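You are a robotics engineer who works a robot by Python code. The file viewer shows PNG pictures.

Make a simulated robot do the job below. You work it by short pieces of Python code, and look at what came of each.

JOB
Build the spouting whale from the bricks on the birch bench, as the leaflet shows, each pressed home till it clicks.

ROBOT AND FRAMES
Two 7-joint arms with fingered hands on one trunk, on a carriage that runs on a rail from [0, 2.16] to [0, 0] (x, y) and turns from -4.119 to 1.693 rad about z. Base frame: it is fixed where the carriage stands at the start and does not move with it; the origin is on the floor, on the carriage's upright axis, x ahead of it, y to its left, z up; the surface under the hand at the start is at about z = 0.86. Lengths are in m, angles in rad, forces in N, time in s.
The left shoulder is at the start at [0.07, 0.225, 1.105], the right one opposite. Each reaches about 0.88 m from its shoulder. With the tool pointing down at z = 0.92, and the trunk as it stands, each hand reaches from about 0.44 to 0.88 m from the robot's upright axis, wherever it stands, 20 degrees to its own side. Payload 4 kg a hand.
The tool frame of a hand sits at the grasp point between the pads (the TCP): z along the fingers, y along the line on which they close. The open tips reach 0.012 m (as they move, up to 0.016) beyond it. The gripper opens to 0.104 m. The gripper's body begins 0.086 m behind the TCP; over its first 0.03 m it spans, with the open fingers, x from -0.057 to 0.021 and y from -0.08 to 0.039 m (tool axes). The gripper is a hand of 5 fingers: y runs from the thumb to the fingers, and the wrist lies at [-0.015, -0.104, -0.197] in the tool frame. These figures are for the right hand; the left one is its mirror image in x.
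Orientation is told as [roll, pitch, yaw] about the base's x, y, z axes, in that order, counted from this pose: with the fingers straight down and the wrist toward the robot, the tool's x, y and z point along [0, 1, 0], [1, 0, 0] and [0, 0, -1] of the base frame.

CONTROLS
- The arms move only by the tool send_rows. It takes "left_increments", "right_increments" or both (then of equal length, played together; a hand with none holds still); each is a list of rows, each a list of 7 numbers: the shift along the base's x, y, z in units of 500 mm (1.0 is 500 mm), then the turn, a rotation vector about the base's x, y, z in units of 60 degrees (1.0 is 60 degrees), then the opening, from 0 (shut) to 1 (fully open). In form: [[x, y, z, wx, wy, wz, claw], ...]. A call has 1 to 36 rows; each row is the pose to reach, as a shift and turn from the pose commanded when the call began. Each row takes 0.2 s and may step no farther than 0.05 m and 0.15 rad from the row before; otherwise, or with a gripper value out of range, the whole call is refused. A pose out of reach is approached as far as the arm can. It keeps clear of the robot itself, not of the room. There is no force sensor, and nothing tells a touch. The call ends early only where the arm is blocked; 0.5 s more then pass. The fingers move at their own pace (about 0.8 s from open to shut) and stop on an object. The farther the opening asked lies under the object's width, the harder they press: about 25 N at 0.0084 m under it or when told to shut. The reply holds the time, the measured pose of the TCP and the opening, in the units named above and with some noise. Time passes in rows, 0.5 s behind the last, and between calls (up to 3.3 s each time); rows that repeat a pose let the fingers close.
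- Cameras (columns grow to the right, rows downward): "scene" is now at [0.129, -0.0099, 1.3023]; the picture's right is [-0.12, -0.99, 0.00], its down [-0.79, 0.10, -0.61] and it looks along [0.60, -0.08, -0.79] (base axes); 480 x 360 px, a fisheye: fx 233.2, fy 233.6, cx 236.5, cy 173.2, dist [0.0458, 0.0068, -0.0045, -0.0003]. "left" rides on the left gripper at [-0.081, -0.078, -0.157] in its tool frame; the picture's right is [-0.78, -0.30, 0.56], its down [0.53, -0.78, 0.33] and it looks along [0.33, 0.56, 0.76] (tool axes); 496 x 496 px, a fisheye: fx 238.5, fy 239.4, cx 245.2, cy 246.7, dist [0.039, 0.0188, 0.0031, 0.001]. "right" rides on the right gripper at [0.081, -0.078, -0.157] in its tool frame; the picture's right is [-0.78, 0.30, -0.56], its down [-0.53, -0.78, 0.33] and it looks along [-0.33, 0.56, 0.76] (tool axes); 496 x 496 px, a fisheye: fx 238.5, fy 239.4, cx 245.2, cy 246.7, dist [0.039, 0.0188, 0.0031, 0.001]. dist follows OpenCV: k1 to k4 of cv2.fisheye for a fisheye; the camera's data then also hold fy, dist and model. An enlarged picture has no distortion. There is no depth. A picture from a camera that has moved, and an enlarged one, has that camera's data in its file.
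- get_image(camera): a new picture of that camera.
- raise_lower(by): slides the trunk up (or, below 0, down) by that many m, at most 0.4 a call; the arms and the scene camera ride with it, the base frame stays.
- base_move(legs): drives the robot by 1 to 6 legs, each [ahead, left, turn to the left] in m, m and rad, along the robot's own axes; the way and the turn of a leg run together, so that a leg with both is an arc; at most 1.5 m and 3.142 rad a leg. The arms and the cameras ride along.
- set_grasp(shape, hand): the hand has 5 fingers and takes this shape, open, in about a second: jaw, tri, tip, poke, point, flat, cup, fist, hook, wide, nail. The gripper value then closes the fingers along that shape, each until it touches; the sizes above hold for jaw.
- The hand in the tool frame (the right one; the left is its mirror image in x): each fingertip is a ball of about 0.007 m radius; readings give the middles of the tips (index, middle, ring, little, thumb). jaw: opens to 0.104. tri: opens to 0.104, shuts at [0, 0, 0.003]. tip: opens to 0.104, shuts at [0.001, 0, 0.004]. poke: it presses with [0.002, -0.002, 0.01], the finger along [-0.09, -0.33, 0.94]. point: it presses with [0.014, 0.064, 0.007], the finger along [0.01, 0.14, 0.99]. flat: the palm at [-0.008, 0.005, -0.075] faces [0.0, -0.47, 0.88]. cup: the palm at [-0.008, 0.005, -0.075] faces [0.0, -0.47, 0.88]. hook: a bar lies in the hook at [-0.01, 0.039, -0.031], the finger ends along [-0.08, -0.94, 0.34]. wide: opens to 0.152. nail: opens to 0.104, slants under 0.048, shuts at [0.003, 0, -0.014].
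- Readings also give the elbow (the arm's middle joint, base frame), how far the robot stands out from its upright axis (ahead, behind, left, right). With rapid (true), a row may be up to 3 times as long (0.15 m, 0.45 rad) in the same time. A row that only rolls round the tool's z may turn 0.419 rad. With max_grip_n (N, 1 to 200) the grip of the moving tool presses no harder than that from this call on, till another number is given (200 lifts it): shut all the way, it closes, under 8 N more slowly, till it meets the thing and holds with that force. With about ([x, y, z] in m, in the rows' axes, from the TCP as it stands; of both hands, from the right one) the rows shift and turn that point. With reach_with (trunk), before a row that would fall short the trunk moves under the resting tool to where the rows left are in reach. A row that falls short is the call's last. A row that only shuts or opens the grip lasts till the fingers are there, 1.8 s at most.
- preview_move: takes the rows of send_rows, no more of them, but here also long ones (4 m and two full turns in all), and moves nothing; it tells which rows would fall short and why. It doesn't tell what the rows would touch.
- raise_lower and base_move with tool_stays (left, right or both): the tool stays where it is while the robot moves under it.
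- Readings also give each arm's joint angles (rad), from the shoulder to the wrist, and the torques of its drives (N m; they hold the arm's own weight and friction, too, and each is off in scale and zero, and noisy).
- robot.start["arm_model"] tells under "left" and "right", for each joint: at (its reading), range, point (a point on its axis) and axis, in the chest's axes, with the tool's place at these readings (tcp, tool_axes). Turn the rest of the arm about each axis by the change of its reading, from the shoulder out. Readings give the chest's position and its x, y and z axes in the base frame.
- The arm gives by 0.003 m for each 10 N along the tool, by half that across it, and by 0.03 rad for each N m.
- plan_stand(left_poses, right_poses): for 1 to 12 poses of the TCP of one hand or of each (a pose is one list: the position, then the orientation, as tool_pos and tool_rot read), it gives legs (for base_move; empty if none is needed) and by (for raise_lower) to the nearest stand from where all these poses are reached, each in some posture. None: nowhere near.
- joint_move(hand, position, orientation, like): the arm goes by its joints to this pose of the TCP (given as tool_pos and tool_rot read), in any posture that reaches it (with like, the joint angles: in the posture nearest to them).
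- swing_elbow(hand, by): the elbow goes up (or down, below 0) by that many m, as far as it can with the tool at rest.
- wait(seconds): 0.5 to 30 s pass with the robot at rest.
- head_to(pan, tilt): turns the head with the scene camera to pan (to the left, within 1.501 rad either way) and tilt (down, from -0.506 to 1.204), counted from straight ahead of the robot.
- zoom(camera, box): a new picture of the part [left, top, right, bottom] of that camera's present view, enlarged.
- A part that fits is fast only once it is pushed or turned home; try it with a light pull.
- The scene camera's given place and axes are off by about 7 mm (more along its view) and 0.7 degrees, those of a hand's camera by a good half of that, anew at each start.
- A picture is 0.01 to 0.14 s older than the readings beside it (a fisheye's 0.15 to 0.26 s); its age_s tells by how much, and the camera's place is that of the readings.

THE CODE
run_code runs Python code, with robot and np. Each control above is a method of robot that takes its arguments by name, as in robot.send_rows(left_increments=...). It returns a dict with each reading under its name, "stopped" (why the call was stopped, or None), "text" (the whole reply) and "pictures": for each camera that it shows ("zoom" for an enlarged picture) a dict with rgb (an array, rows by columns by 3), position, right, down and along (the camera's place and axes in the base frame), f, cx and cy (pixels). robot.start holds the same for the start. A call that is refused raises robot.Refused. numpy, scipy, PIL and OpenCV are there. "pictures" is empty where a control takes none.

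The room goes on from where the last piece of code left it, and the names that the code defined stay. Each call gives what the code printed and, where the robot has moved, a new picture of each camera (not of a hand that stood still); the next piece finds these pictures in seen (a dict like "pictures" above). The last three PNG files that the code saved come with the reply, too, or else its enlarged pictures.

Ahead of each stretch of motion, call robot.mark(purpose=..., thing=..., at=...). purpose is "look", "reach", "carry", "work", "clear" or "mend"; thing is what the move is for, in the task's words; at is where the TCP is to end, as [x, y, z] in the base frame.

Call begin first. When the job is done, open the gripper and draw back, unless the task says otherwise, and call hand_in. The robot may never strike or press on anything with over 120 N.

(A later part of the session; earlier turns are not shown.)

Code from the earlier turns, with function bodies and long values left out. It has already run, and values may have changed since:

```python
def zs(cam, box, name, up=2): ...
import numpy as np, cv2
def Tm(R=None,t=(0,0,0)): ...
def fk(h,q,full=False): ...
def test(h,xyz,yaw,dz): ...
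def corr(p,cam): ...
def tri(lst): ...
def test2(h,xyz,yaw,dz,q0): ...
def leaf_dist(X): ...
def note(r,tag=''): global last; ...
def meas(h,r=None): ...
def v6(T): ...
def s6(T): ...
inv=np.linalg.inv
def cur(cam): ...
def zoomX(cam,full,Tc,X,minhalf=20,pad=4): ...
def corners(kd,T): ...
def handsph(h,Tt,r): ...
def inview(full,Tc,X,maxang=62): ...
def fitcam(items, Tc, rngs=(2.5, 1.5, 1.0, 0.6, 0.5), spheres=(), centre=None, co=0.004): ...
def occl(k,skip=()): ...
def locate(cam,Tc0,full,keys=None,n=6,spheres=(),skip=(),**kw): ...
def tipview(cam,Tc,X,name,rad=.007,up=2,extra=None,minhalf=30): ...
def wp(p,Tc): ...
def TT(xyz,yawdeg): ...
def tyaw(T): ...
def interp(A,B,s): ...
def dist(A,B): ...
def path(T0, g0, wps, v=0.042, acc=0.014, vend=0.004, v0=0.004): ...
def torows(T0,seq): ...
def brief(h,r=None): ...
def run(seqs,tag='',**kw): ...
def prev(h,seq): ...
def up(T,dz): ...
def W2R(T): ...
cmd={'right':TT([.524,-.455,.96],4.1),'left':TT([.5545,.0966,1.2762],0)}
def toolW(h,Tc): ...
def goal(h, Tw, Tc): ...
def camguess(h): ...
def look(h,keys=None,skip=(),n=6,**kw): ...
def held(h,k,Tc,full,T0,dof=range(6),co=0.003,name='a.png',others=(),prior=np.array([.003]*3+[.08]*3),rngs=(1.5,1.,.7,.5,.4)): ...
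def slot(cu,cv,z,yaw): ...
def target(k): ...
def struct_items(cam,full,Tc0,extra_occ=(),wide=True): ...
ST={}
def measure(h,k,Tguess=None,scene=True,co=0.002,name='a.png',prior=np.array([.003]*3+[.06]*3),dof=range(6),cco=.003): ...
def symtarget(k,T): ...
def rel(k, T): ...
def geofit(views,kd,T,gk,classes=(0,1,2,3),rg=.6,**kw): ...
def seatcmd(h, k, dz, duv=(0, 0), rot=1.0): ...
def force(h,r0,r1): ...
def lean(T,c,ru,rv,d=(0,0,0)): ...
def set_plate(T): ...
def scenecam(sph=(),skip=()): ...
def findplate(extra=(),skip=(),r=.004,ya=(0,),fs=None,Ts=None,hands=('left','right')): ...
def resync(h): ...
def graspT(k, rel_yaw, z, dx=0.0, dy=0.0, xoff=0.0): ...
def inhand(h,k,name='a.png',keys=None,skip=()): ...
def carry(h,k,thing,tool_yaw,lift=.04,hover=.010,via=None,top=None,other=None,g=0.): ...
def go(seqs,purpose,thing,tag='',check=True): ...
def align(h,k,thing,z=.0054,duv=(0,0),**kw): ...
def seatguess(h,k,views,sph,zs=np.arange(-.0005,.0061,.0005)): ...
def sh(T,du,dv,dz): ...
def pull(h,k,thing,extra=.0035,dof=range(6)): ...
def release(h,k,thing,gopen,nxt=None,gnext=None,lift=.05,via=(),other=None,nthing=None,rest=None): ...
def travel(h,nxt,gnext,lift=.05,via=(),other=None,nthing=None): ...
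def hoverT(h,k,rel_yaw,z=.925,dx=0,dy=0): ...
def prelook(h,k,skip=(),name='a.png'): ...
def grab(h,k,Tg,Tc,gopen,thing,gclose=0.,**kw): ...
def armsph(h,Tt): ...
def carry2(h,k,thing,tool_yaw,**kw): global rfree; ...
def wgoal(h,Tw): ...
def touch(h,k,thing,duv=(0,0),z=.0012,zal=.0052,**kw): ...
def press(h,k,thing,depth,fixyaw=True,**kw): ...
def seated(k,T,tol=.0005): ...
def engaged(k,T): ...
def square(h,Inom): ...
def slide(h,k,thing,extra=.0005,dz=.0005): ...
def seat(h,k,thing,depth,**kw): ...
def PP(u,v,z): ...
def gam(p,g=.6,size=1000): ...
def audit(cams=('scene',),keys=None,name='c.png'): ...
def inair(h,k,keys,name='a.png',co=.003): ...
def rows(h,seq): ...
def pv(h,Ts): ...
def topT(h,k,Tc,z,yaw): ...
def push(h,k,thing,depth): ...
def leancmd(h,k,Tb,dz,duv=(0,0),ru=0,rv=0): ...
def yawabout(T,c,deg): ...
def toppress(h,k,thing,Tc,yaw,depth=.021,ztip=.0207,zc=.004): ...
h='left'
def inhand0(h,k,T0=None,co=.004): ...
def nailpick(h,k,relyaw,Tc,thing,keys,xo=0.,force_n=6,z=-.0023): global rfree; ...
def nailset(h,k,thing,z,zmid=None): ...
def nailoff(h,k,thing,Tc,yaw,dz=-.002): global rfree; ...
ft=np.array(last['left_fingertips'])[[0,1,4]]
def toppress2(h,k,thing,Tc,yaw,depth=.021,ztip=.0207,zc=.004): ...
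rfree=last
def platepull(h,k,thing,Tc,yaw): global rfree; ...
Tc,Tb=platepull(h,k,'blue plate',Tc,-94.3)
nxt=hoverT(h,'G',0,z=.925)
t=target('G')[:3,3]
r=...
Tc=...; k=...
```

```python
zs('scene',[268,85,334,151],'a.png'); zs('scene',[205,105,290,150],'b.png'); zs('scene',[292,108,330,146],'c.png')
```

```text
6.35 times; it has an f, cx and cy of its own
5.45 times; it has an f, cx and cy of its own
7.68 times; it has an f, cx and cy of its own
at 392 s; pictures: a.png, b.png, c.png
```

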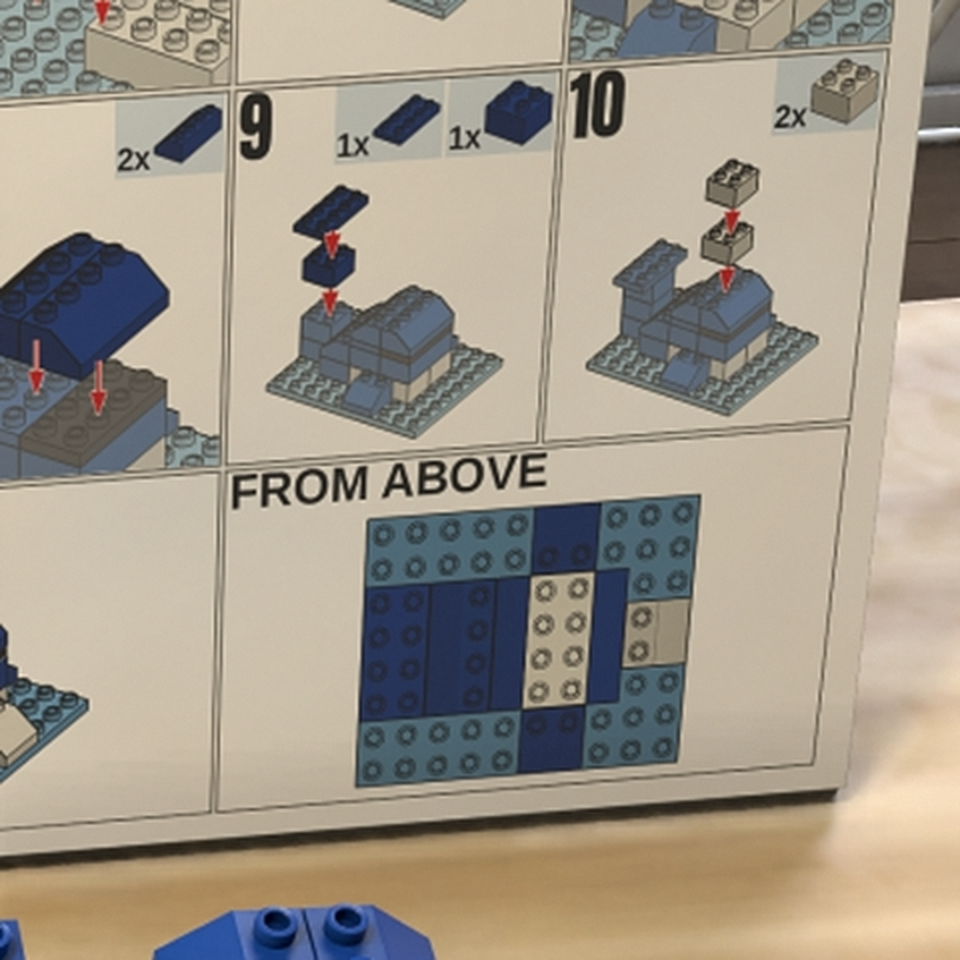

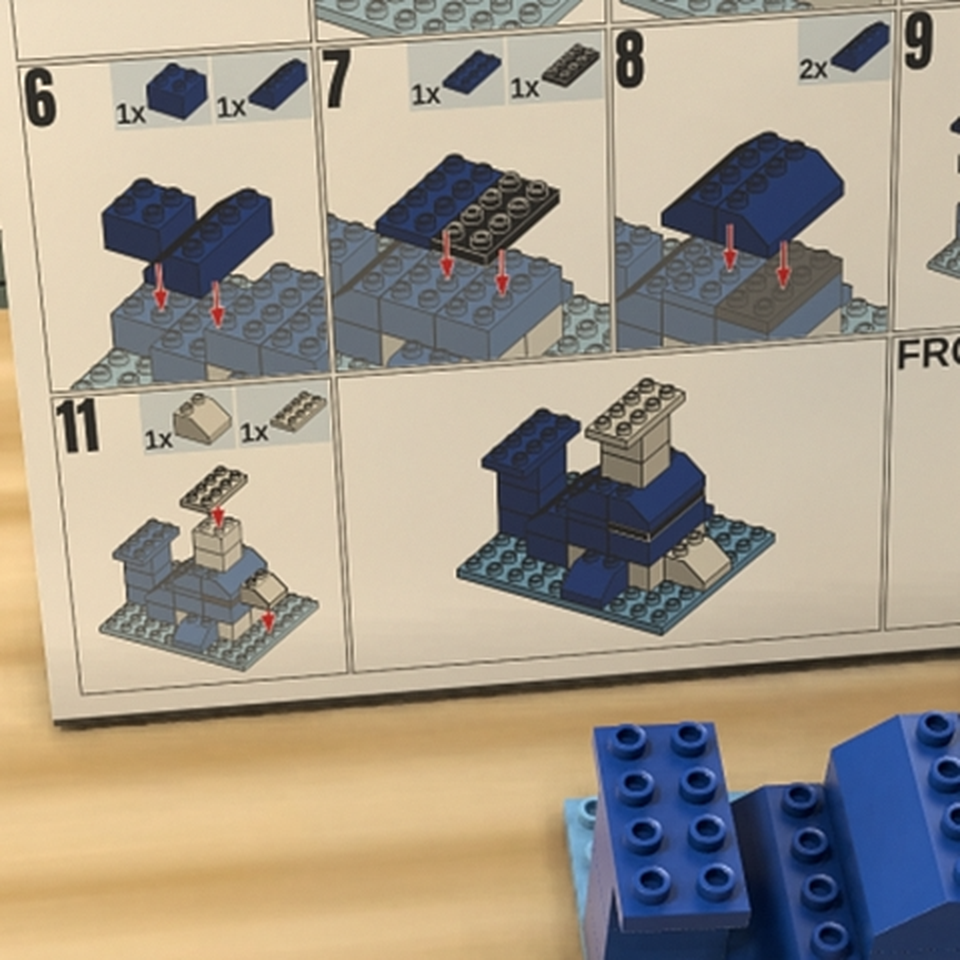

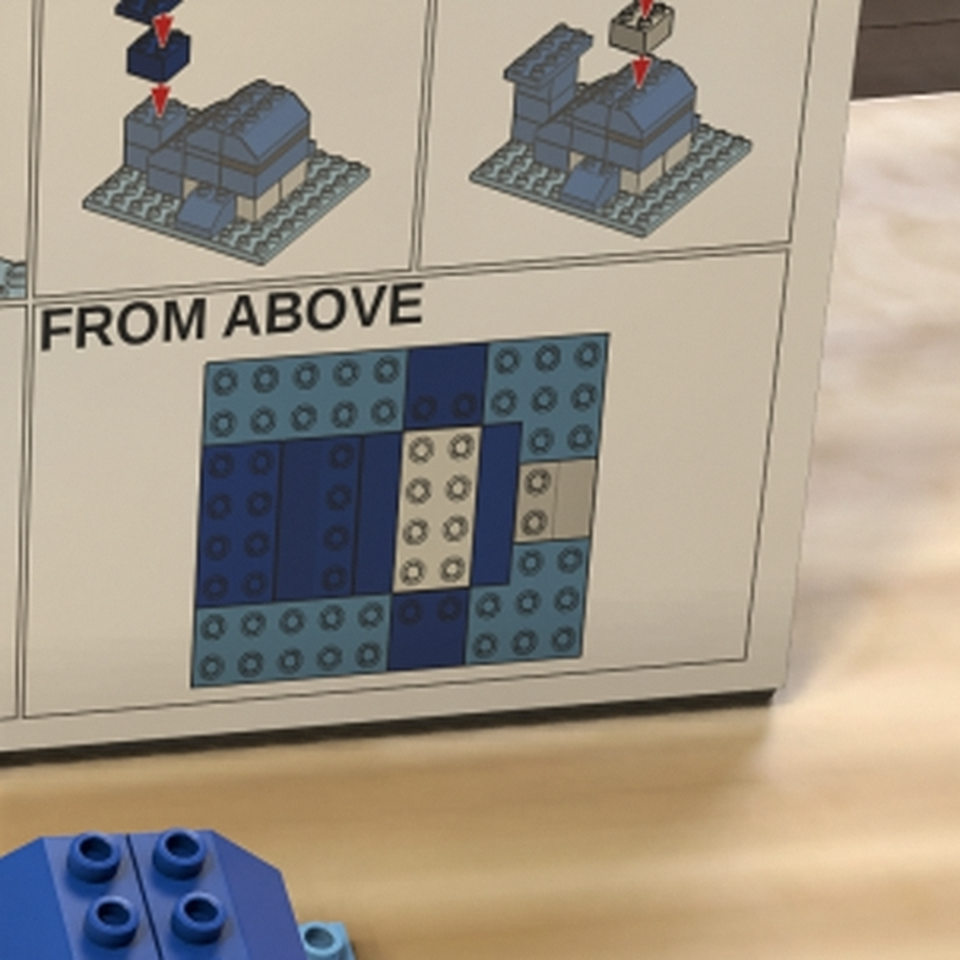

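```python
grab(h,k,graspT(k,0,.021),Tc,.48,'white brick')
inhand0(h,k)
I=inv(toolW(h,ST[h,'Tc']))@ST[h,'Tb']
assert .018<I[2,3]<.024 and np.hypot(*I[:2,3])<.006 and last[h+'_gripper_width']>.018
carry2(h,k,'white brick',-94,lift=.085,hover=.010)
Tc,Tb=measure(h,k,co=.003)
print(' in tool',s6(inv(toolW(h,Tc))@Tb))
```

```text
left t 394.1 pos [0.3946 0.2289 0.88  ] yaw -47.3 meas-cmd [ 0.8 -0.9 -0.8] [ 0.24  0.06 -0.04] w 0.0258 stop None
   q [1.627, 1.351, -2.133, 2.293, 1.026, -0.565, 0.319] tau [7.62, -2.9, 5.96, 1.56, -0.14, 0.62, -0.02] chest 1.2093
   tips [[-9.4, 18.6, 4.6], [8.8, 16.8, 4.2], [0.4, -22.4, 3.0]]
held G [(138, 148, 0.25)] pos [0.3918 0.2339 0.8589] rpy [  0.43  -0.36 -46.37]
 in tool t(mm) [ 0.26 -3.75 21.09] r(deg) [128.22 126.22  -1.31]
hover [ 0.5347 -0.2283  0.9608] [ -0.5   0.6 -94.8]
left t 398.0 pos [ 0.5354 -0.23    0.9602] yaw -94.9 meas-cmd [ 0.7 -1.7 -0.6] [-0.13 -0.13 -0.08] w 0.0217 stop None
   q [1.497, -0.168, -1.616, 0.941, 1.92, -0.976, -0.674] tau [18.08, -2.58, 5.77, -0.14, 0.46, 0.48, -0.06] chest 1.2072
   tips [[-9.4, 18.6, 4.6], [7.7, 17.8, 3.2], [0.4, -22.4, 3.0]]
cam [(719, 0.1), None, (47, 0.16), None, (42, 0.16), None, (135, 0.14), (37, 0.18), (57, 0.32), (186, 0.07), None, (27, 0.3), (66, 0.42), (84, 0.15), (123, 0.18), None, (281, 0.05)] seen-reading [-0.7  1.  -1.1] [-0.02  0.06 -0.12]
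 hand view  [(142, 148, 0.24)] t(mm) [ 2.38  0.38 10.48] r(deg) [-0.36  0.28 -0.24]
 both views [(141, 148, 0.22), (141, 149, 0.34)] t(mm) [ 2.35  0.35 10.59] r(deg) [-0.33  0.29 -0.22]
 moved in hand t(mm) [1.32 0.19 0.73] r(deg) [-0.42  0.44 -0.08]
 in tool t(mm) [ 0.46 -2.44 20.35] r(deg) [128.14 126.32  -0.36]
at 399 s; pictures: scene, left, b.png, a.png
```

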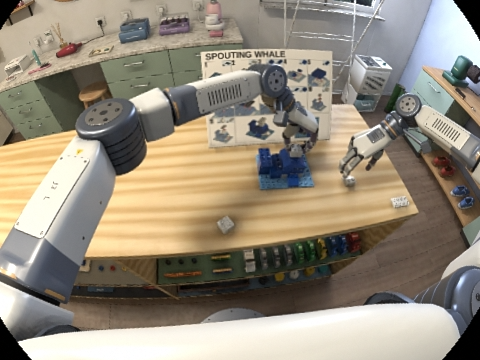

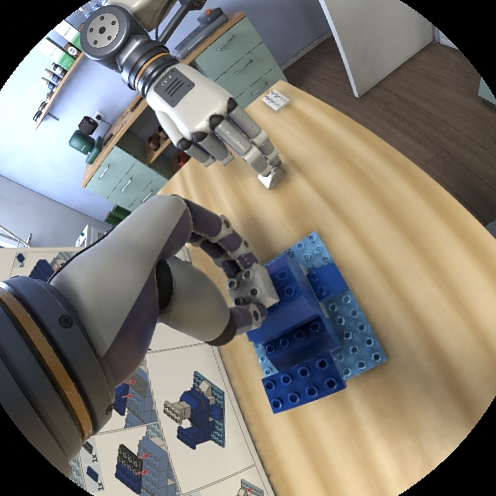

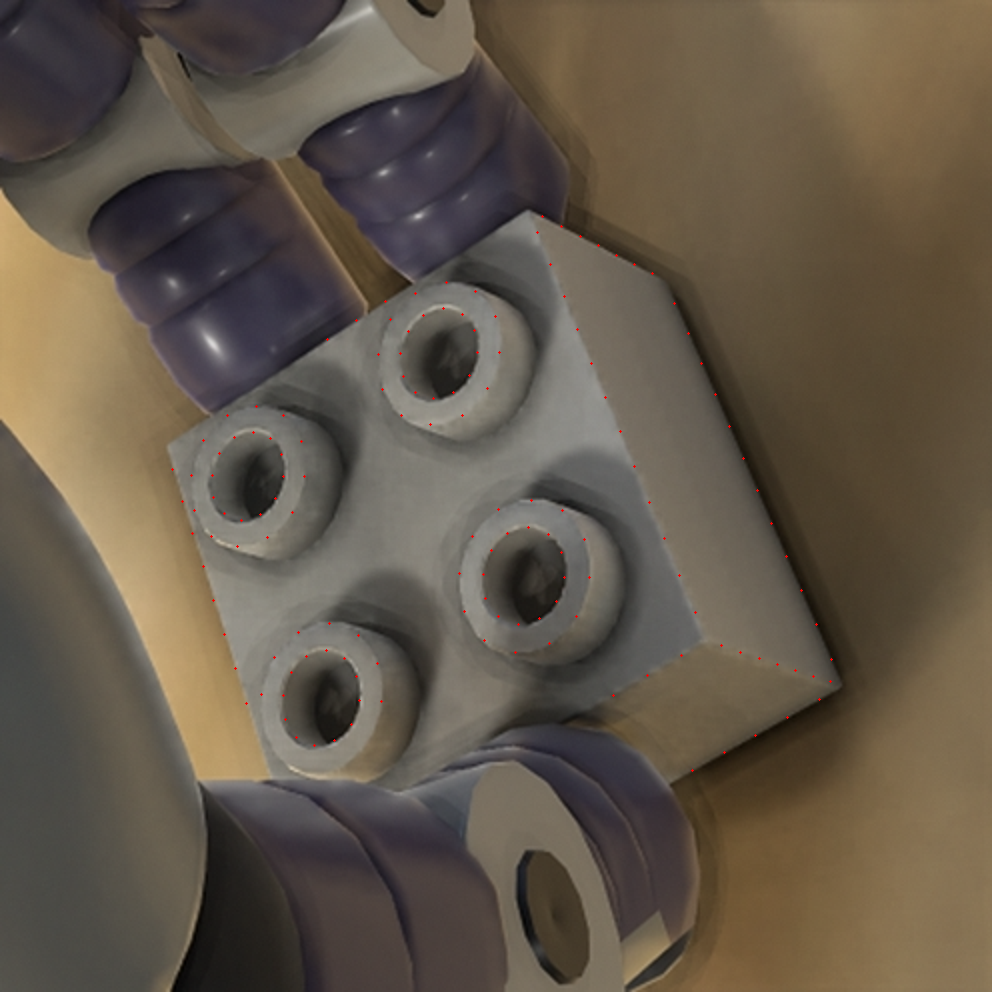

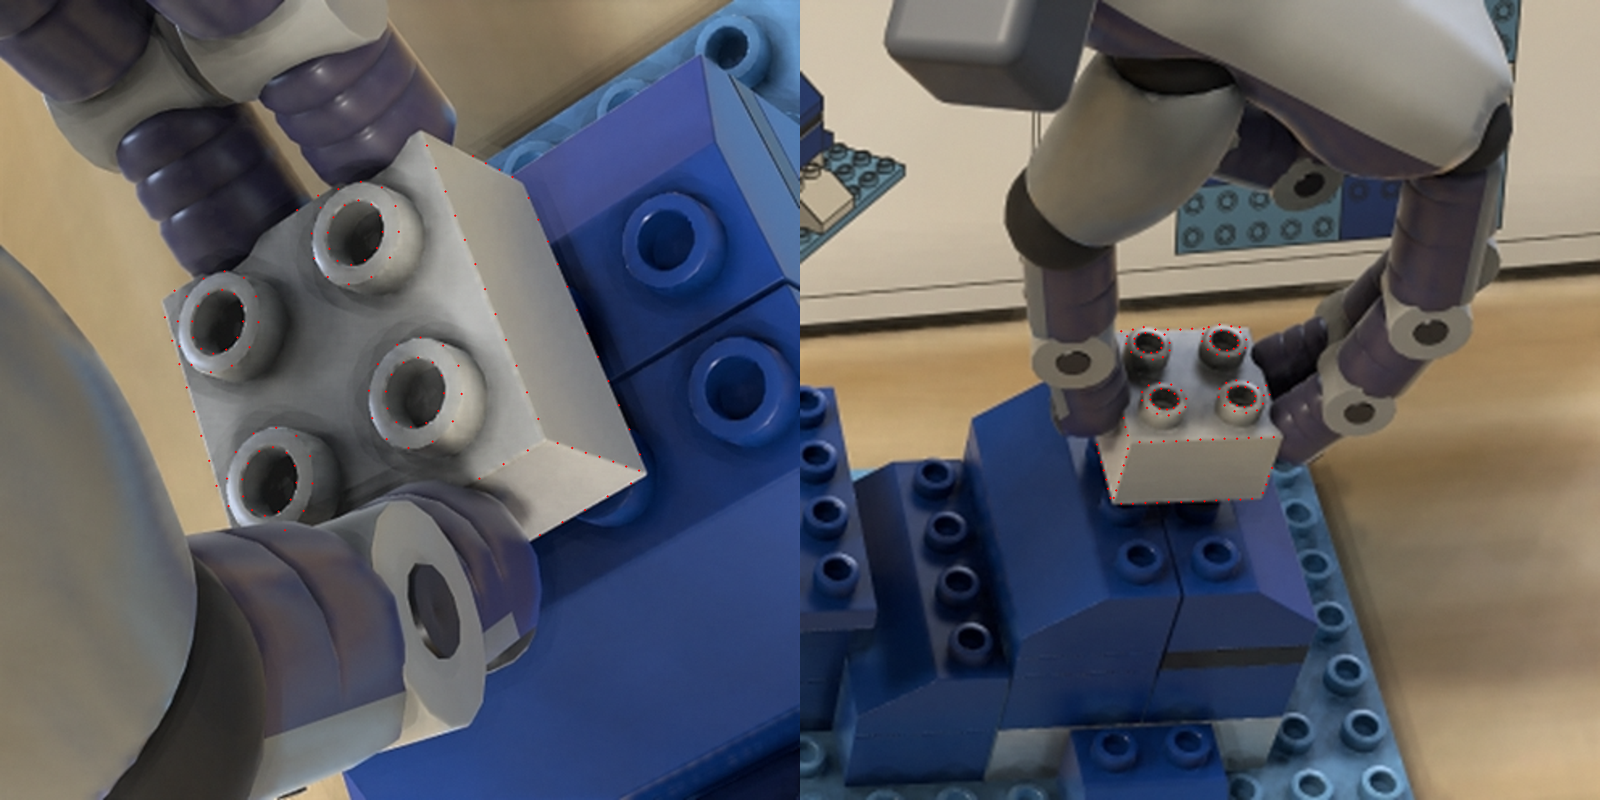

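```python
Tc,Tb=seat(h,k,'white brick',.0155,zal=.006)
```

```text
left t 399.6 pos [ 0.5357 -0.2264  0.9541] yaw -94.8 meas-cmd [ 1.3 -0.5  2.7] [-0.17  0.15 -0.24] w 0.0217 stop None
   q [1.484, -0.157, -1.62, 0.949, 1.911, -0.965, -0.677] tau [15.41, -3.4, 5.15, -0.6, 0.11, 0.27, -0.19] chest 1.2073
   tips [[-9.4, 18.6, 4.6], [7.7, 17.8, 3.2], [0.4, -22.4, 3.0]]
 force [-0.1  0.2  2.5]
cam [(704, 0.1), None, (46, 0.15), None, (47, 0.14), None, (134, 0.17), (37, 0.16), (61, 0.31), (191, 0.08), None, (28, 0.29), (74, 0.47), (87, 0.15), (122, 0.2), None, (278, 0.05)] seen-reading [-0.9  0.9 -1.6] [-0.11  0.02 -0.13]
 hand view  [(143, 147, 0.26)] t(mm) [-0.94  0.27  3.96] r(deg) [ 0.1  -0.36 -0.18]
 both views [(144, 147, 0.33), (145, 150, 0.34)] t(mm) [-0.91  0.29  3.98] r(deg) [ 0.13 -0.35 -0.17]
 moved in hand t(mm) [-0.05  0.05  0.25] r(deg) [ 0.42 -0.44  0.01]
left t 400.8 pos [ 0.5353 -0.2276  0.9534] yaw -94.3 meas-cmd [ 1.4 -0.4  2. ] [-0.12  0.09  0.16] w 0.0213 stop None
   q [1.484, -0.159, -1.621, 0.953, 1.904, -0.956, -0.665] tau [15.67, -3.88, 5.72, 0.13, 0.34, 0.31, -0.08] chest 1.2072
   tips [[-9.8, 16.6, 4.1], [7.4, 17.2, 3.7], [-0.9, -22.7, 3.3]]
 force [0.3 1.5 2.7]
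cam [(705, 0.1), None, (46, 0.17), None, (45, 0.14), None, (135, 0.15), (38, 0.16), (61, 0.38), (185, 0.08), None, (27, 0.28), (74, 0.38), (87, 0.14), (120, 0.19), None, (280, 0.05)] seen-reading [-0.3  0.9 -1.7] [ 0.01  0.04 -0.14]
 hand view  [(142, 145, 0.21)] t(mm) [-0.05  0.02  3.15] r(deg) [-0.01  0.29  0.13]
 both views [(140, 145, 0.27), (138, 147, 0.39)] t(mm) [0.03 0.07 3.11] r(deg) [0.05 0.25 0.13]
 moved in hand t(mm) [-0.16 -0.47 -0.01] r(deg) [-0.17  0.65 -0.15]
left t 402.5 pos [ 0.535  -0.2279  0.9482] yaw -94.3 meas-cmd [ 1.1 -0.7 13.5] [-0.48 -0.17  0.31] w 0.0227 stop None
   q [1.489, -0.162, -1.653, 0.949, 1.934, -0.93, -0.674] tau [7.58, -4.15, -0.93, 1.21, -0.32, -0.76, -0.12] chest 1.2064
   tips [[-9.0, 16.3, 2.3], [8.8, 16.6, 2.4], [-0.5, -23.9, 3.2]]
 force [ 1.9  3.6 21.9]
cam [(701, 0.1), None, (47, 0.1), None, (46, 0.12), None, (132, 0.14), (38, 0.17), (64, 0.35), (186, 0.07), None, (28, 0.28), (68, 0.44), (94, 0.17), (107, 0.19), None, (280, 0.04)] seen-reading [-0.6  0.2 -1.7] [ 0.04  0.04 -0.01]
 hand view  [(139, 144, 0.22)] t(mm) [ 0.03  0.05 -0.19] r(deg) [ 0.19 -0.    0.21]
 both views [(123, 128, 0.24), (124, 132, 0.36)] t(mm) [ 0.12  0.12 -0.25] r(deg) [ 0.26 -0.1   0.21]
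 moved in hand t(mm) [-0.87  0.5   1.79] r(deg) [-0.07 -0.02 -0.12]
 in tool t(mm) [ 0.52 -3.53 18.32] r(deg) [-127.76 -126.51    0.35]
 corner heights [-0.35 -0.21 -0.3  -0.15]
SEATED True
at 403 s; pictures: scene, left, a.png
```

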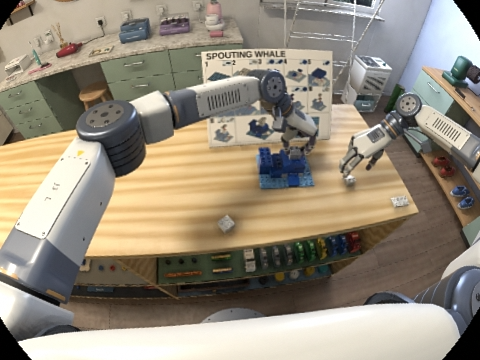

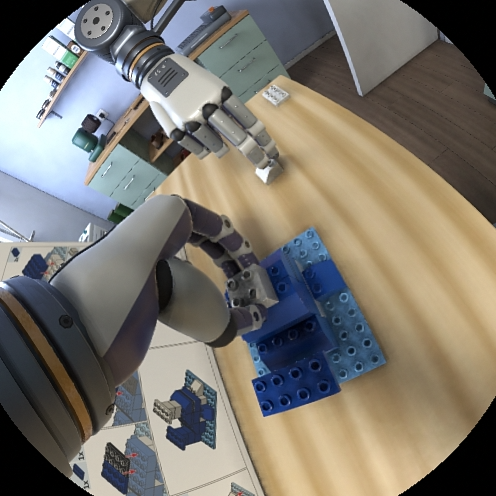

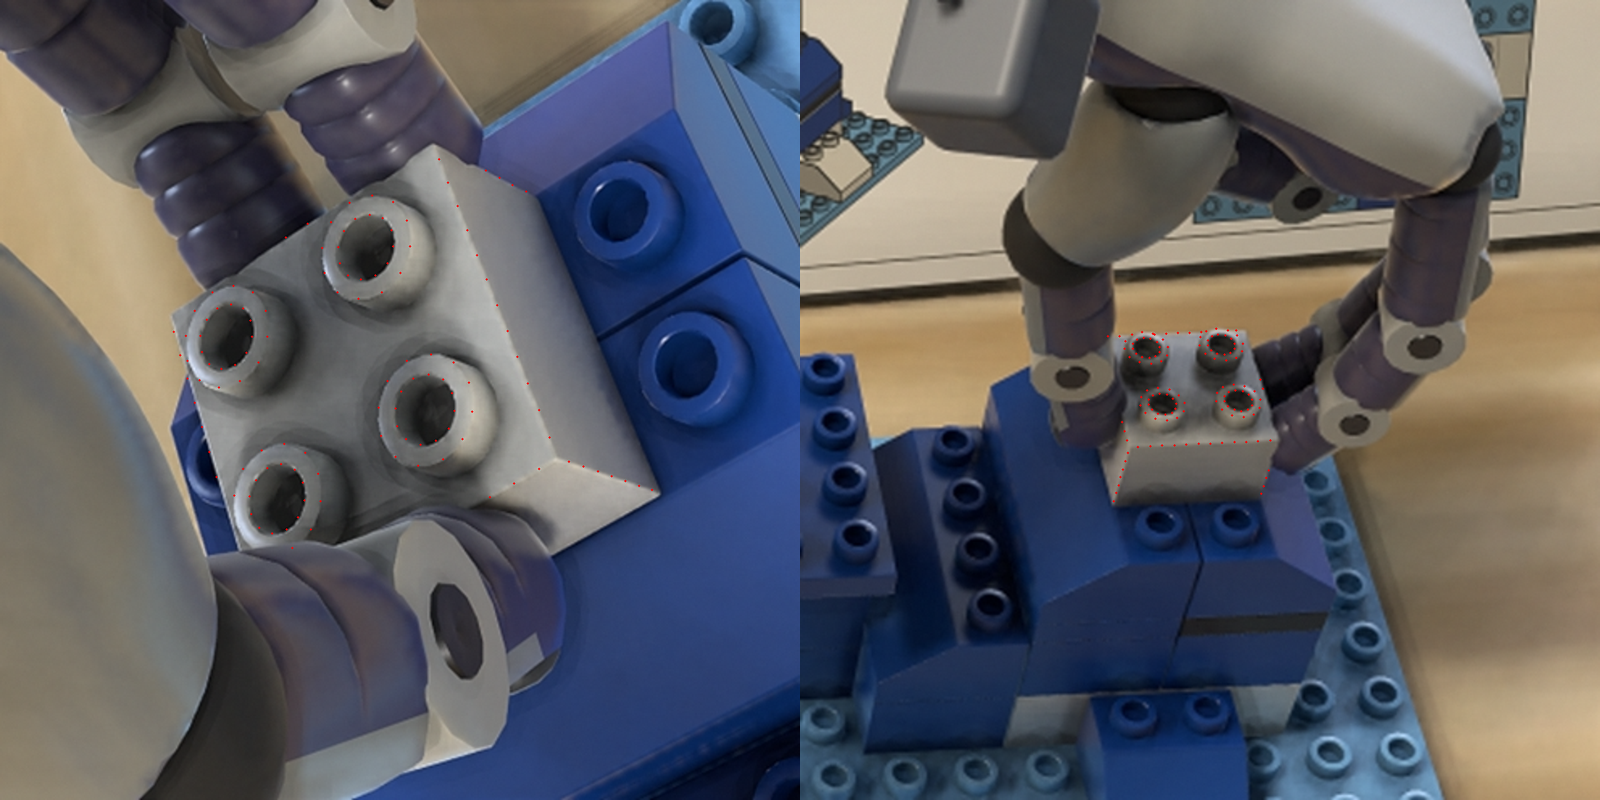

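```python
Tc,Tb=pull(h,k,'white brick'); ok=seated(k,Tb); print(ok)
nxt=hoverT(h,'K',0,z=.925); t=target('K')[:3,3]
r=pv(h,[up(cmd[h],.05),nxt,up(nxt,-.046),up(nxt,.07),TT([t[0],t[1],1.0],-94),TT([t[0],t[1],.95],-94)])
if ok and 'every row is in reach' in r['text']:
    release(h,k,'white brick',.44,nxt,.48,lift=.05,nthing='white brick')
    findplate(r=.005,ya=(-1,0,1))
    k='K'; Tc=prelook(h,k,name='b.png')
```

```text
left t 403.6 pos [ 0.5349 -0.2289  0.9509] yaw -94.4 meas-cmd [ 1.  -1.7 -1.8] [-0.05  0.2   0.19] w 0.0217 stop None
   q [1.496, -0.162, -1.641, 0.951, 1.932, -0.948, -0.668] tau [18.8, -2.65, 7.23, -0.22, 0.52, 0.61, -0.09] chest 1.2057
   tips [[-10.4, 16.9, 4.5], [7.3, 17.2, 4.5], [-0.3, -22.5, 3.2]]
 rose 2.7 force [-0.3  0.  -1.7]
cam [(704, 0.09), None, (48, 0.16), (12, 0.07), (48, 0.12), None, (138, 0.15), (38, 0.18), (57, 0.32), (187, 0.08), None, (27, 0.3), (70, 0.42), (98, 0.16), (121, 0.21), None, (282, 0.05)] seen-reading [-0.3  1.7 -2.9] [-0.52 -0.94  0.7 ]
 hand view  [(126, 129, 0.21)] t(mm) [ 0.05  0.13 -0.22] r(deg) [ 0.27 -0.1   0.14]
 both views [(126, 129, 0.3), (120, 130, 0.48)] t(mm) [ 0.07  0.14 -0.19] r(deg) [ 0.3  -0.11  0.14]
 moved in hand t(mm) [ 0.35 -0.27 -1.51] r(deg) [-0.58  0.08 -0.66]
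 corner heights [-0.3  -0.14 -0.25 -0.08]
True
every row is in reach
left fingertips at the last pose, as now bent (base frame): [[0.525, -0.241, 0.946], [0.543, -0.242, 0.946], [0.561, -0.222, 1.015], [0.573, -0.221, 1.021], [0.537, -0.202, 0.947]]
left t 405.3 pos [ 0.5359 -0.2294  0.949 ] yaw -94.4 meas-cmd [ 2.  -2.2 -0.2] [-0.05  0.2   0.19] w 0.0459 stop None
   q [1.492, -0.164, -1.642, 0.948, 1.929, -0.948, -0.672] tau [17.31, -3.08, 6.38, 0.01, 0.45, 0.45, -0.12] chest 1.2058
   tips [[-8.9, 29.0, 3.8], [8.4, 30.1, 4.2], [0.1, -30.7, 2.9]]
left t 408.0 pos [ 0.3778 -0.017   0.9265] yaw -59.2 meas-cmd [-1.1 -0.4  0.2] [-0.2   0.22 -0.22] w 0.0489 stop None
   q [1.595, 0.555, -1.902, 2.267, 0.845, -0.864, 0.96] tau [13.64, -2.14, 7.0, 0.51, -0.31, 0.3, -0.04] chest 1.2082
   tips [[-9.1, 31.3, 3.6], [7.9, 32.1, 3.5], [0.9, -32.7, 2.6]]
plate moved t(mm) [0.72 0.68 0.  ] r(deg) [ 0.    0.   -0.14] [(866, 880, 0.19)] [ 0.5368 -0.2089  0.858 ] -94.04
cam {'K': (182, np.float64(0.07)), 'Q': (142, np.float64(0.11)), 'T': (301, np.float64(0.05)), 'PL': (500, np.float64(0.09))}
  seen-reading [-0.1  1.  -1. ] [ 0.01  0.08 -0.07]  seen-cmd [-0.9  0.4 -0.7]
 part K [(182, 184, 0.22)] t(mm) [ 0.01 -0.09  0.  ] r(deg) [0.   0.   0.07]
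at 408 s; pictures: scene, left, a.png, b.png
```

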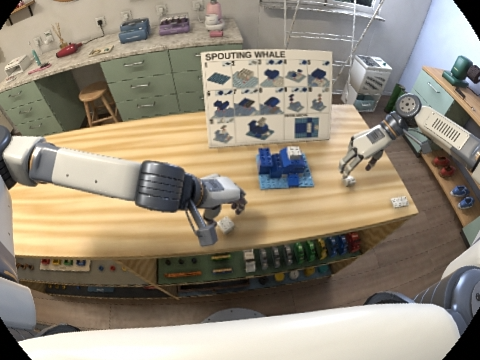

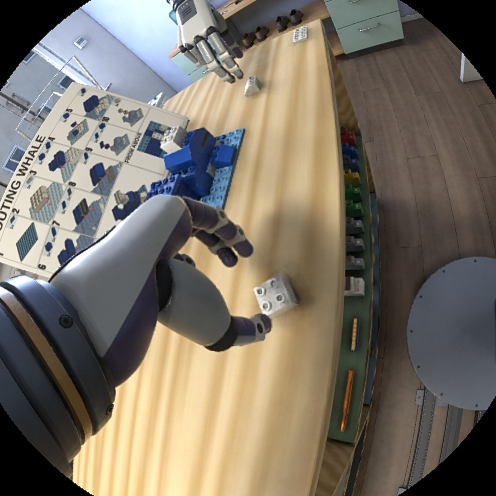

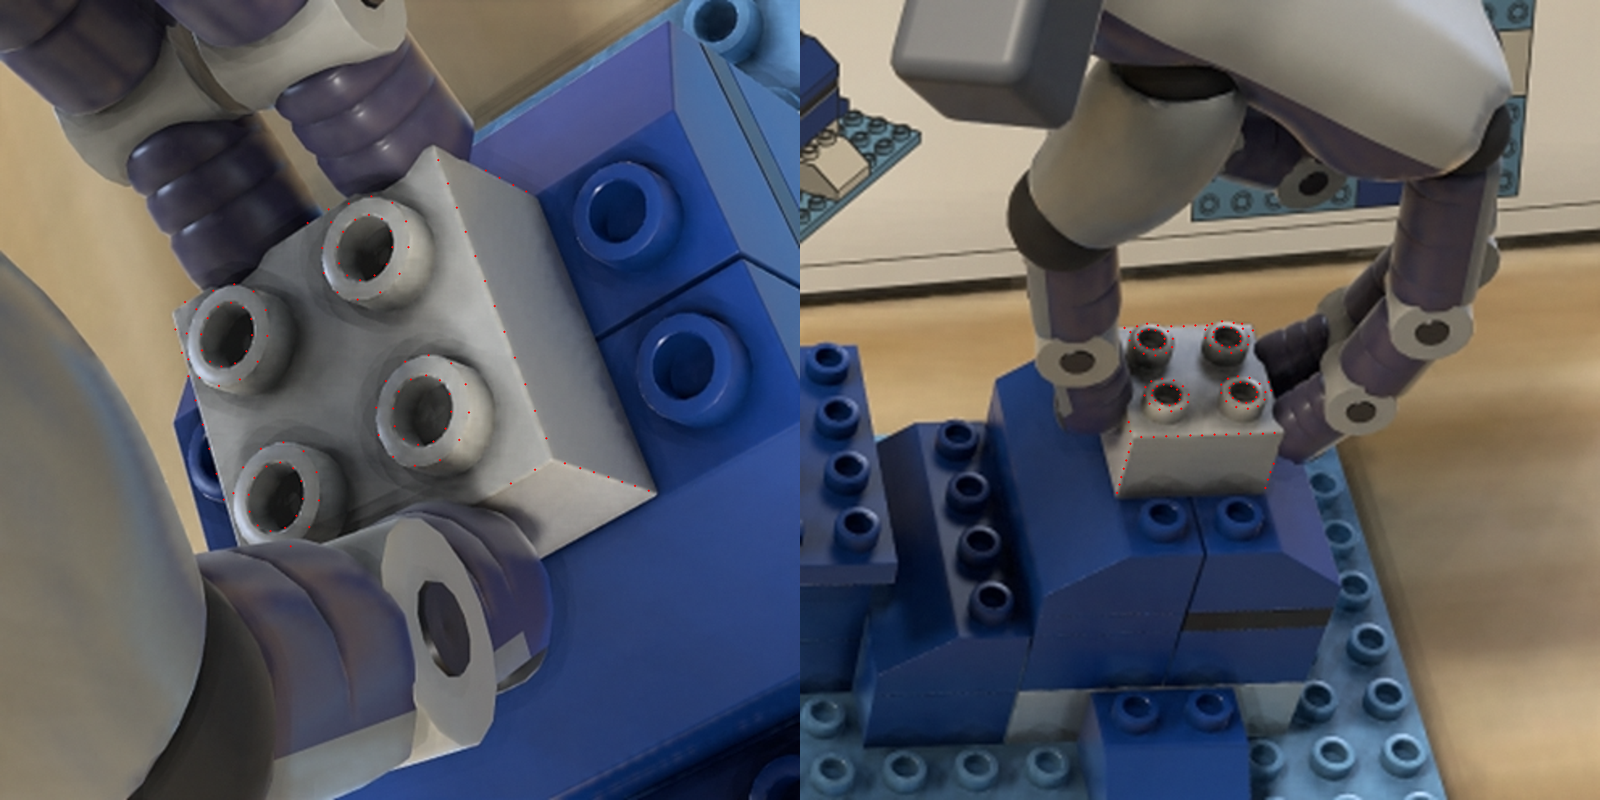

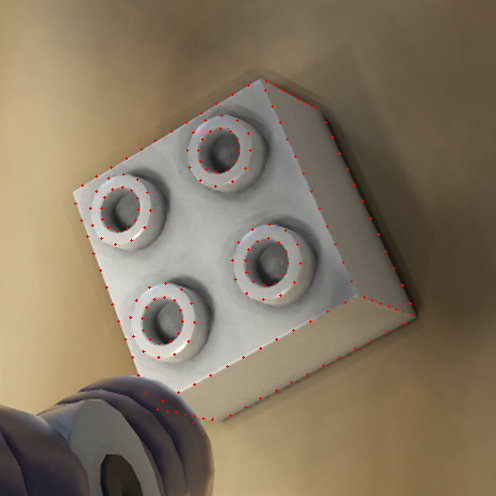

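```python
grab(h,k,graspT(k,0,.021),Tc,.48,'white brick')
inhand0(h,k)
I=inv(toolW(h,ST[h,'Tc']))@ST[h,'Tb']
assert .018<I[2,3]<.024 and np.hypot(*I[:2,3])<.006 and last[h+'_gripper_width']>.018
carry2(h,k,'white brick',-94,lift=.105,hover=.010)
Tc,Tb=measure(h,k,co=.003)
print(' in tool',s6(inv(toolW(h,Tc))@Tb))
```

```text
left t 410.9 pos [ 0.3811 -0.0179  0.8792] yaw -58.7 meas-cmd [ 1.4 -1.1 -0.5] [-0.   -0.12 -0.05] w 0.0282 stop None
   q [1.494, 0.532, -1.963, 2.211, 0.681, -0.838, 1.007] tau [12.56, -1.42, 6.14, 1.43, -0.52, 0.36, -0.09] chest 1.2061
   tips [[-8.5, 19.5, 3.0], [9.1, 19.5, 3.2], [0.8, -22.3, 3.4]]
held K [(137, 155, 0.39)] pos [ 0.3794 -0.0139  0.8592] rpy [  0.31  -0.1  -59.65]
 in tool t(mm) [-0.25 -2.48 20.02] r(deg) [-126.23 -128.29   -0.12]
hover [ 0.5358 -0.2276  0.9789] [  0.   -0.1 -93.1]
left t 413.8 pos [ 0.5361 -0.2278  0.9774] yaw -93.2 meas-cmd [ 0.3 -0.2 -1.5] [ 0.12 -0.14 -0.05] w 0.0241 stop None
   q [1.517, -0.145, -1.592, 0.986, 1.883, -0.974, -0.609] tau [18.52, -1.83, 6.37, -0.56, 0.39, 0.58, -0.02] chest 1.2089
   tips [[-8.0, 18.9, 4.5], [8.7, 19.3, 4.1], [0.3, -21.1, 2.5]]
cam [(736, 0.1), None, (48, 0.13), None, (44, 0.15), (9, 0.04), (135, 0.15), (36, 0.14), (57, 0.24), (187, 0.09), None, (27, 0.29), (67, 0.32), (84, 0.13), (129, 0.2), None, (284, 0.05), (53, 0.06)] seen-reading [-0.8 -0.1 -0.5] [-0.03  0.15 -0.14]
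 hand view  [(146, 152, 0.25)] t(mm) [ 1.87  0.15 10.51] r(deg) [0.95 0.79 1.44]
 both views [(146, 152, 0.31), (144, 152, 0.36)] t(mm) [ 1.93  0.19 10.46] r(deg) [0.96 0.76 1.43]
 moved in hand t(mm) [1.32 0.42 1.15] r(deg) [0.98 0.68 1.62]
 in tool t(mm) [ 0.15 -1.15 18.87] r(deg) [-127.2  -125.67    0.22]
at 414 s; pictures: scene, left, b.png, a.png
```

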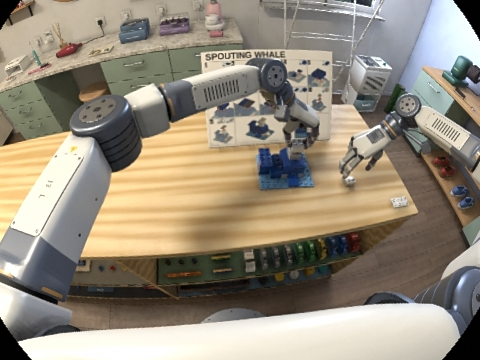

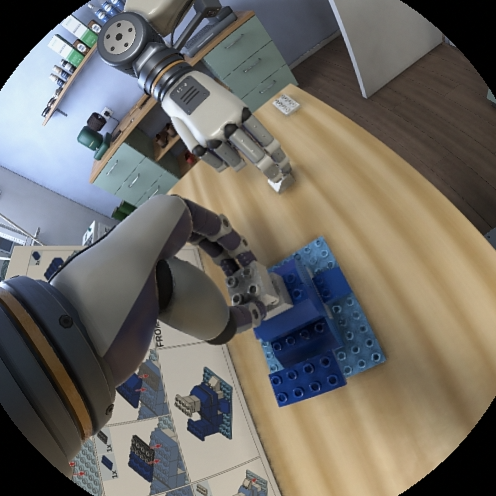

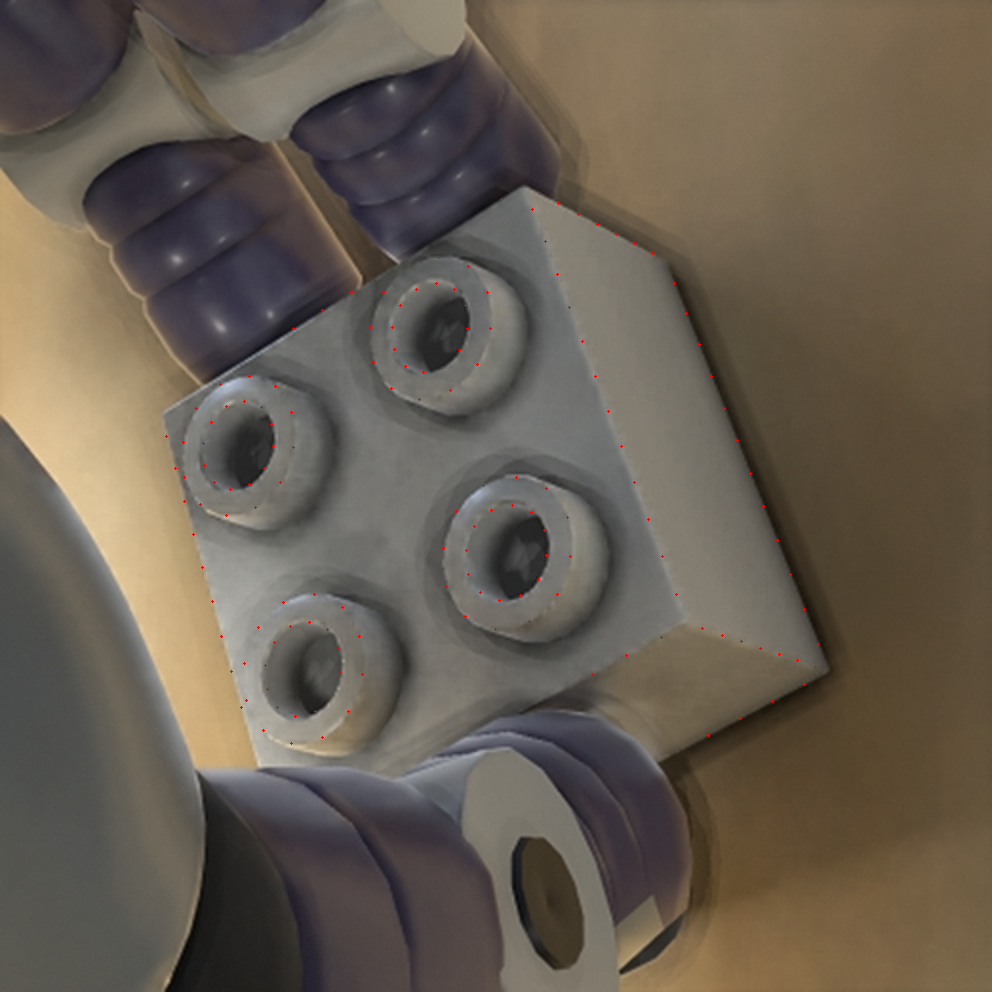

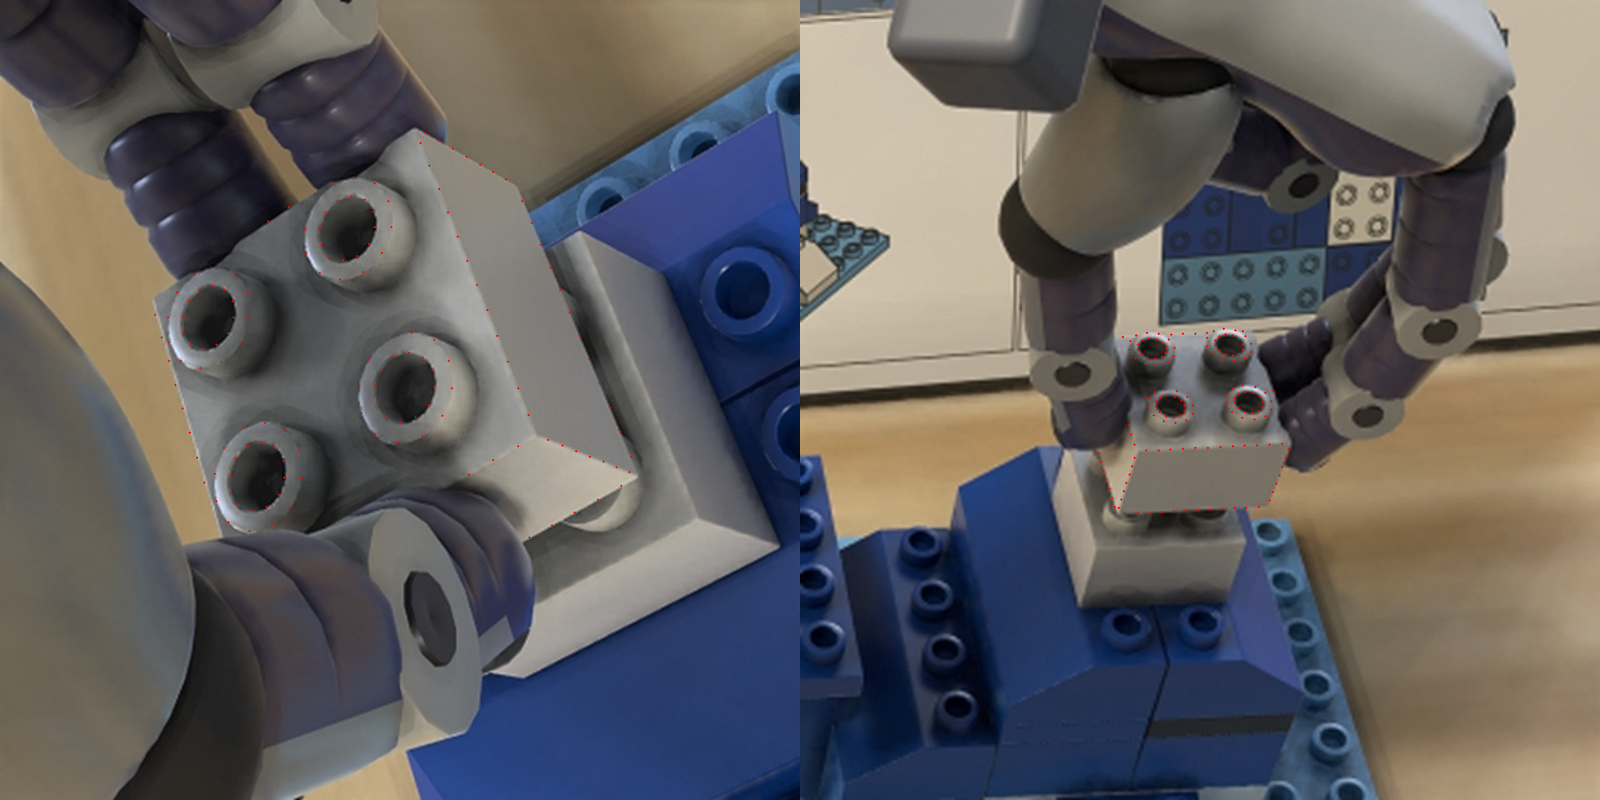

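```python
Tc,Tb=seat(h,k,'white brick',.0155,zal=.006,duv=(.0005,0))
```

```text
left t 415.3 pos [ 0.535  -0.2279  0.9714] yaw -94.7 meas-cmd [-1.  -2.   1.7] [-0.08  0.05 -0.17] w 0.0237 stop None
   q [1.487, -0.147, -1.571, 0.958, 1.902, -0.99, -0.67] tau [16.51, -1.03, 6.01, -0.75, 0.04, 0.23, -0.14] chest 1.2089
   tips [[-8.0, 18.9, 4.5], [8.7, 19.3, 4.1], [0.9, -21.1, 2.8]]
 force [-0.2 -0.9  2.7]
cam [(715, 0.1), None, (47, 0.14), None, (43, 0.14), (8, 0.07), (134, 0.18), (37, 0.16), (61, 0.32), (189, 0.08), None, (28, 0.29), (72, 0.49), (80, 0.13), (127, 0.22), None, (284, 0.06), (51, 0.04)] seen-reading [ 0.4  0.9 -1. ] [-0.06 -0.04 -0.12]
 hand view  [(145, 151, 0.27)] t(mm) [1.24 0.41 4.05] r(deg) [ 0.21  0.03 -1.47]
 both views [(146, 151, 0.31), (147, 153, 0.3)] t(mm) [1.33 0.45 3.99] r(deg) [ 0.24 -0.02 -1.49]
 moved in hand t(mm) [0.13 0.64 0.12] r(deg) [ 0.29  0.33 -1.45]
left t 416.4 pos [ 0.5354 -0.2261  0.971 ] yaw -93.6 meas-cmd [-0.1 -2.   1.3] [-0.15 -0.06 -0.06] w 0.0237 stop None
   q [1.489, -0.134, -1.578, 0.981, 1.89, -0.976, -0.641] tau [16.72, -1.49, 5.59, -0.28, 0.07, 0.23, -0.1] chest 1.2089
   tips [[-8.0, 18.9, 4.5], [8.7, 19.3, 4.1], [0.9, -21.1, 2.8]]
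 force [-0.6 -0.7  4. ]
cam [(713, 0.09), None, (47, 0.15), None, (44, 0.13), (2, 0.17), (137, 0.17), (37, 0.15), (59, 0.35), (187, 0.08), None, (26, 0.28), (68, 0.42), (78, 0.14), (124, 0.21), None, (281, 0.05), (53, 0.06)] seen-reading [-0.1  0.7 -1.3] [-0.11  0.08  0.03]
 hand view  [(144, 151, 0.22)] t(mm) [-0.14 -0.05  3.41] r(deg) [-0.08 -0.25 -0.09]
 both views [(143, 150, 0.26), (140, 152, 0.36)] t(mm) [-0.02  0.02  3.29] r(deg) [-0.09 -0.3  -0.12]
 moved in hand t(mm) [ 0.02 -0.07 -0.02] r(deg) [-0.38 -0.3   0.13]
left t 418.2 pos [ 0.5356 -0.2253  0.9663] yaw -93.4 meas-cmd [ 0.1 -1.2 13.3] [-0.74 -0.25  0.03] w 0.0247 stop None
   q [1.487, -0.136, -1.602, 0.976, 1.913, -0.948, -0.653] tau [7.92, -2.02, -1.89, -0.12, -0.89, -1.37, -0.26] chest 1.2091
   tips [[-7.4, 18.0, 2.4], [9.5, 19.0, 3.6], [0.9, -21.9, 2.1]]
 force [ 1.1  0.  22.4]
cam [(712, 0.09), None, (48, 0.17), None, (47, 0.12), None, (136, 0.16), (37, 0.16), (61, 0.38), (191, 0.08), None, (28, 0.29), (75, 0.45), (80, 0.16), (126, 0.2), None, (278, 0.04), (37, 0.05)] seen-reading [-0.6 -0.7 -1.9] [ 0.06 -0.01 -0.01]
 hand view  [(124, 134, 0.3)] t(mm) [ 0.03  0.04 -0.15] r(deg) [ 0.24 -0.11  0.1 ]
 both views [(123, 131, 0.29), (128, 134, 0.32)] t(mm) [ 0.14  0.12 -0.24] r(deg) [ 0.28 -0.22  0.07]
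 moved in hand t(mm) [-0.54  0.22  1.77] r(deg) [0.06 0.48 0.06]
 in tool t(mm) [ 0.91 -1.52 16.98] r(deg) [-125.58 -126.82   -0.4 ]
 corner heights [-0.38 -0.22 -0.25 -0.1 ]
SEATED True
at 418 s; pictures: scene, left, a.png
```

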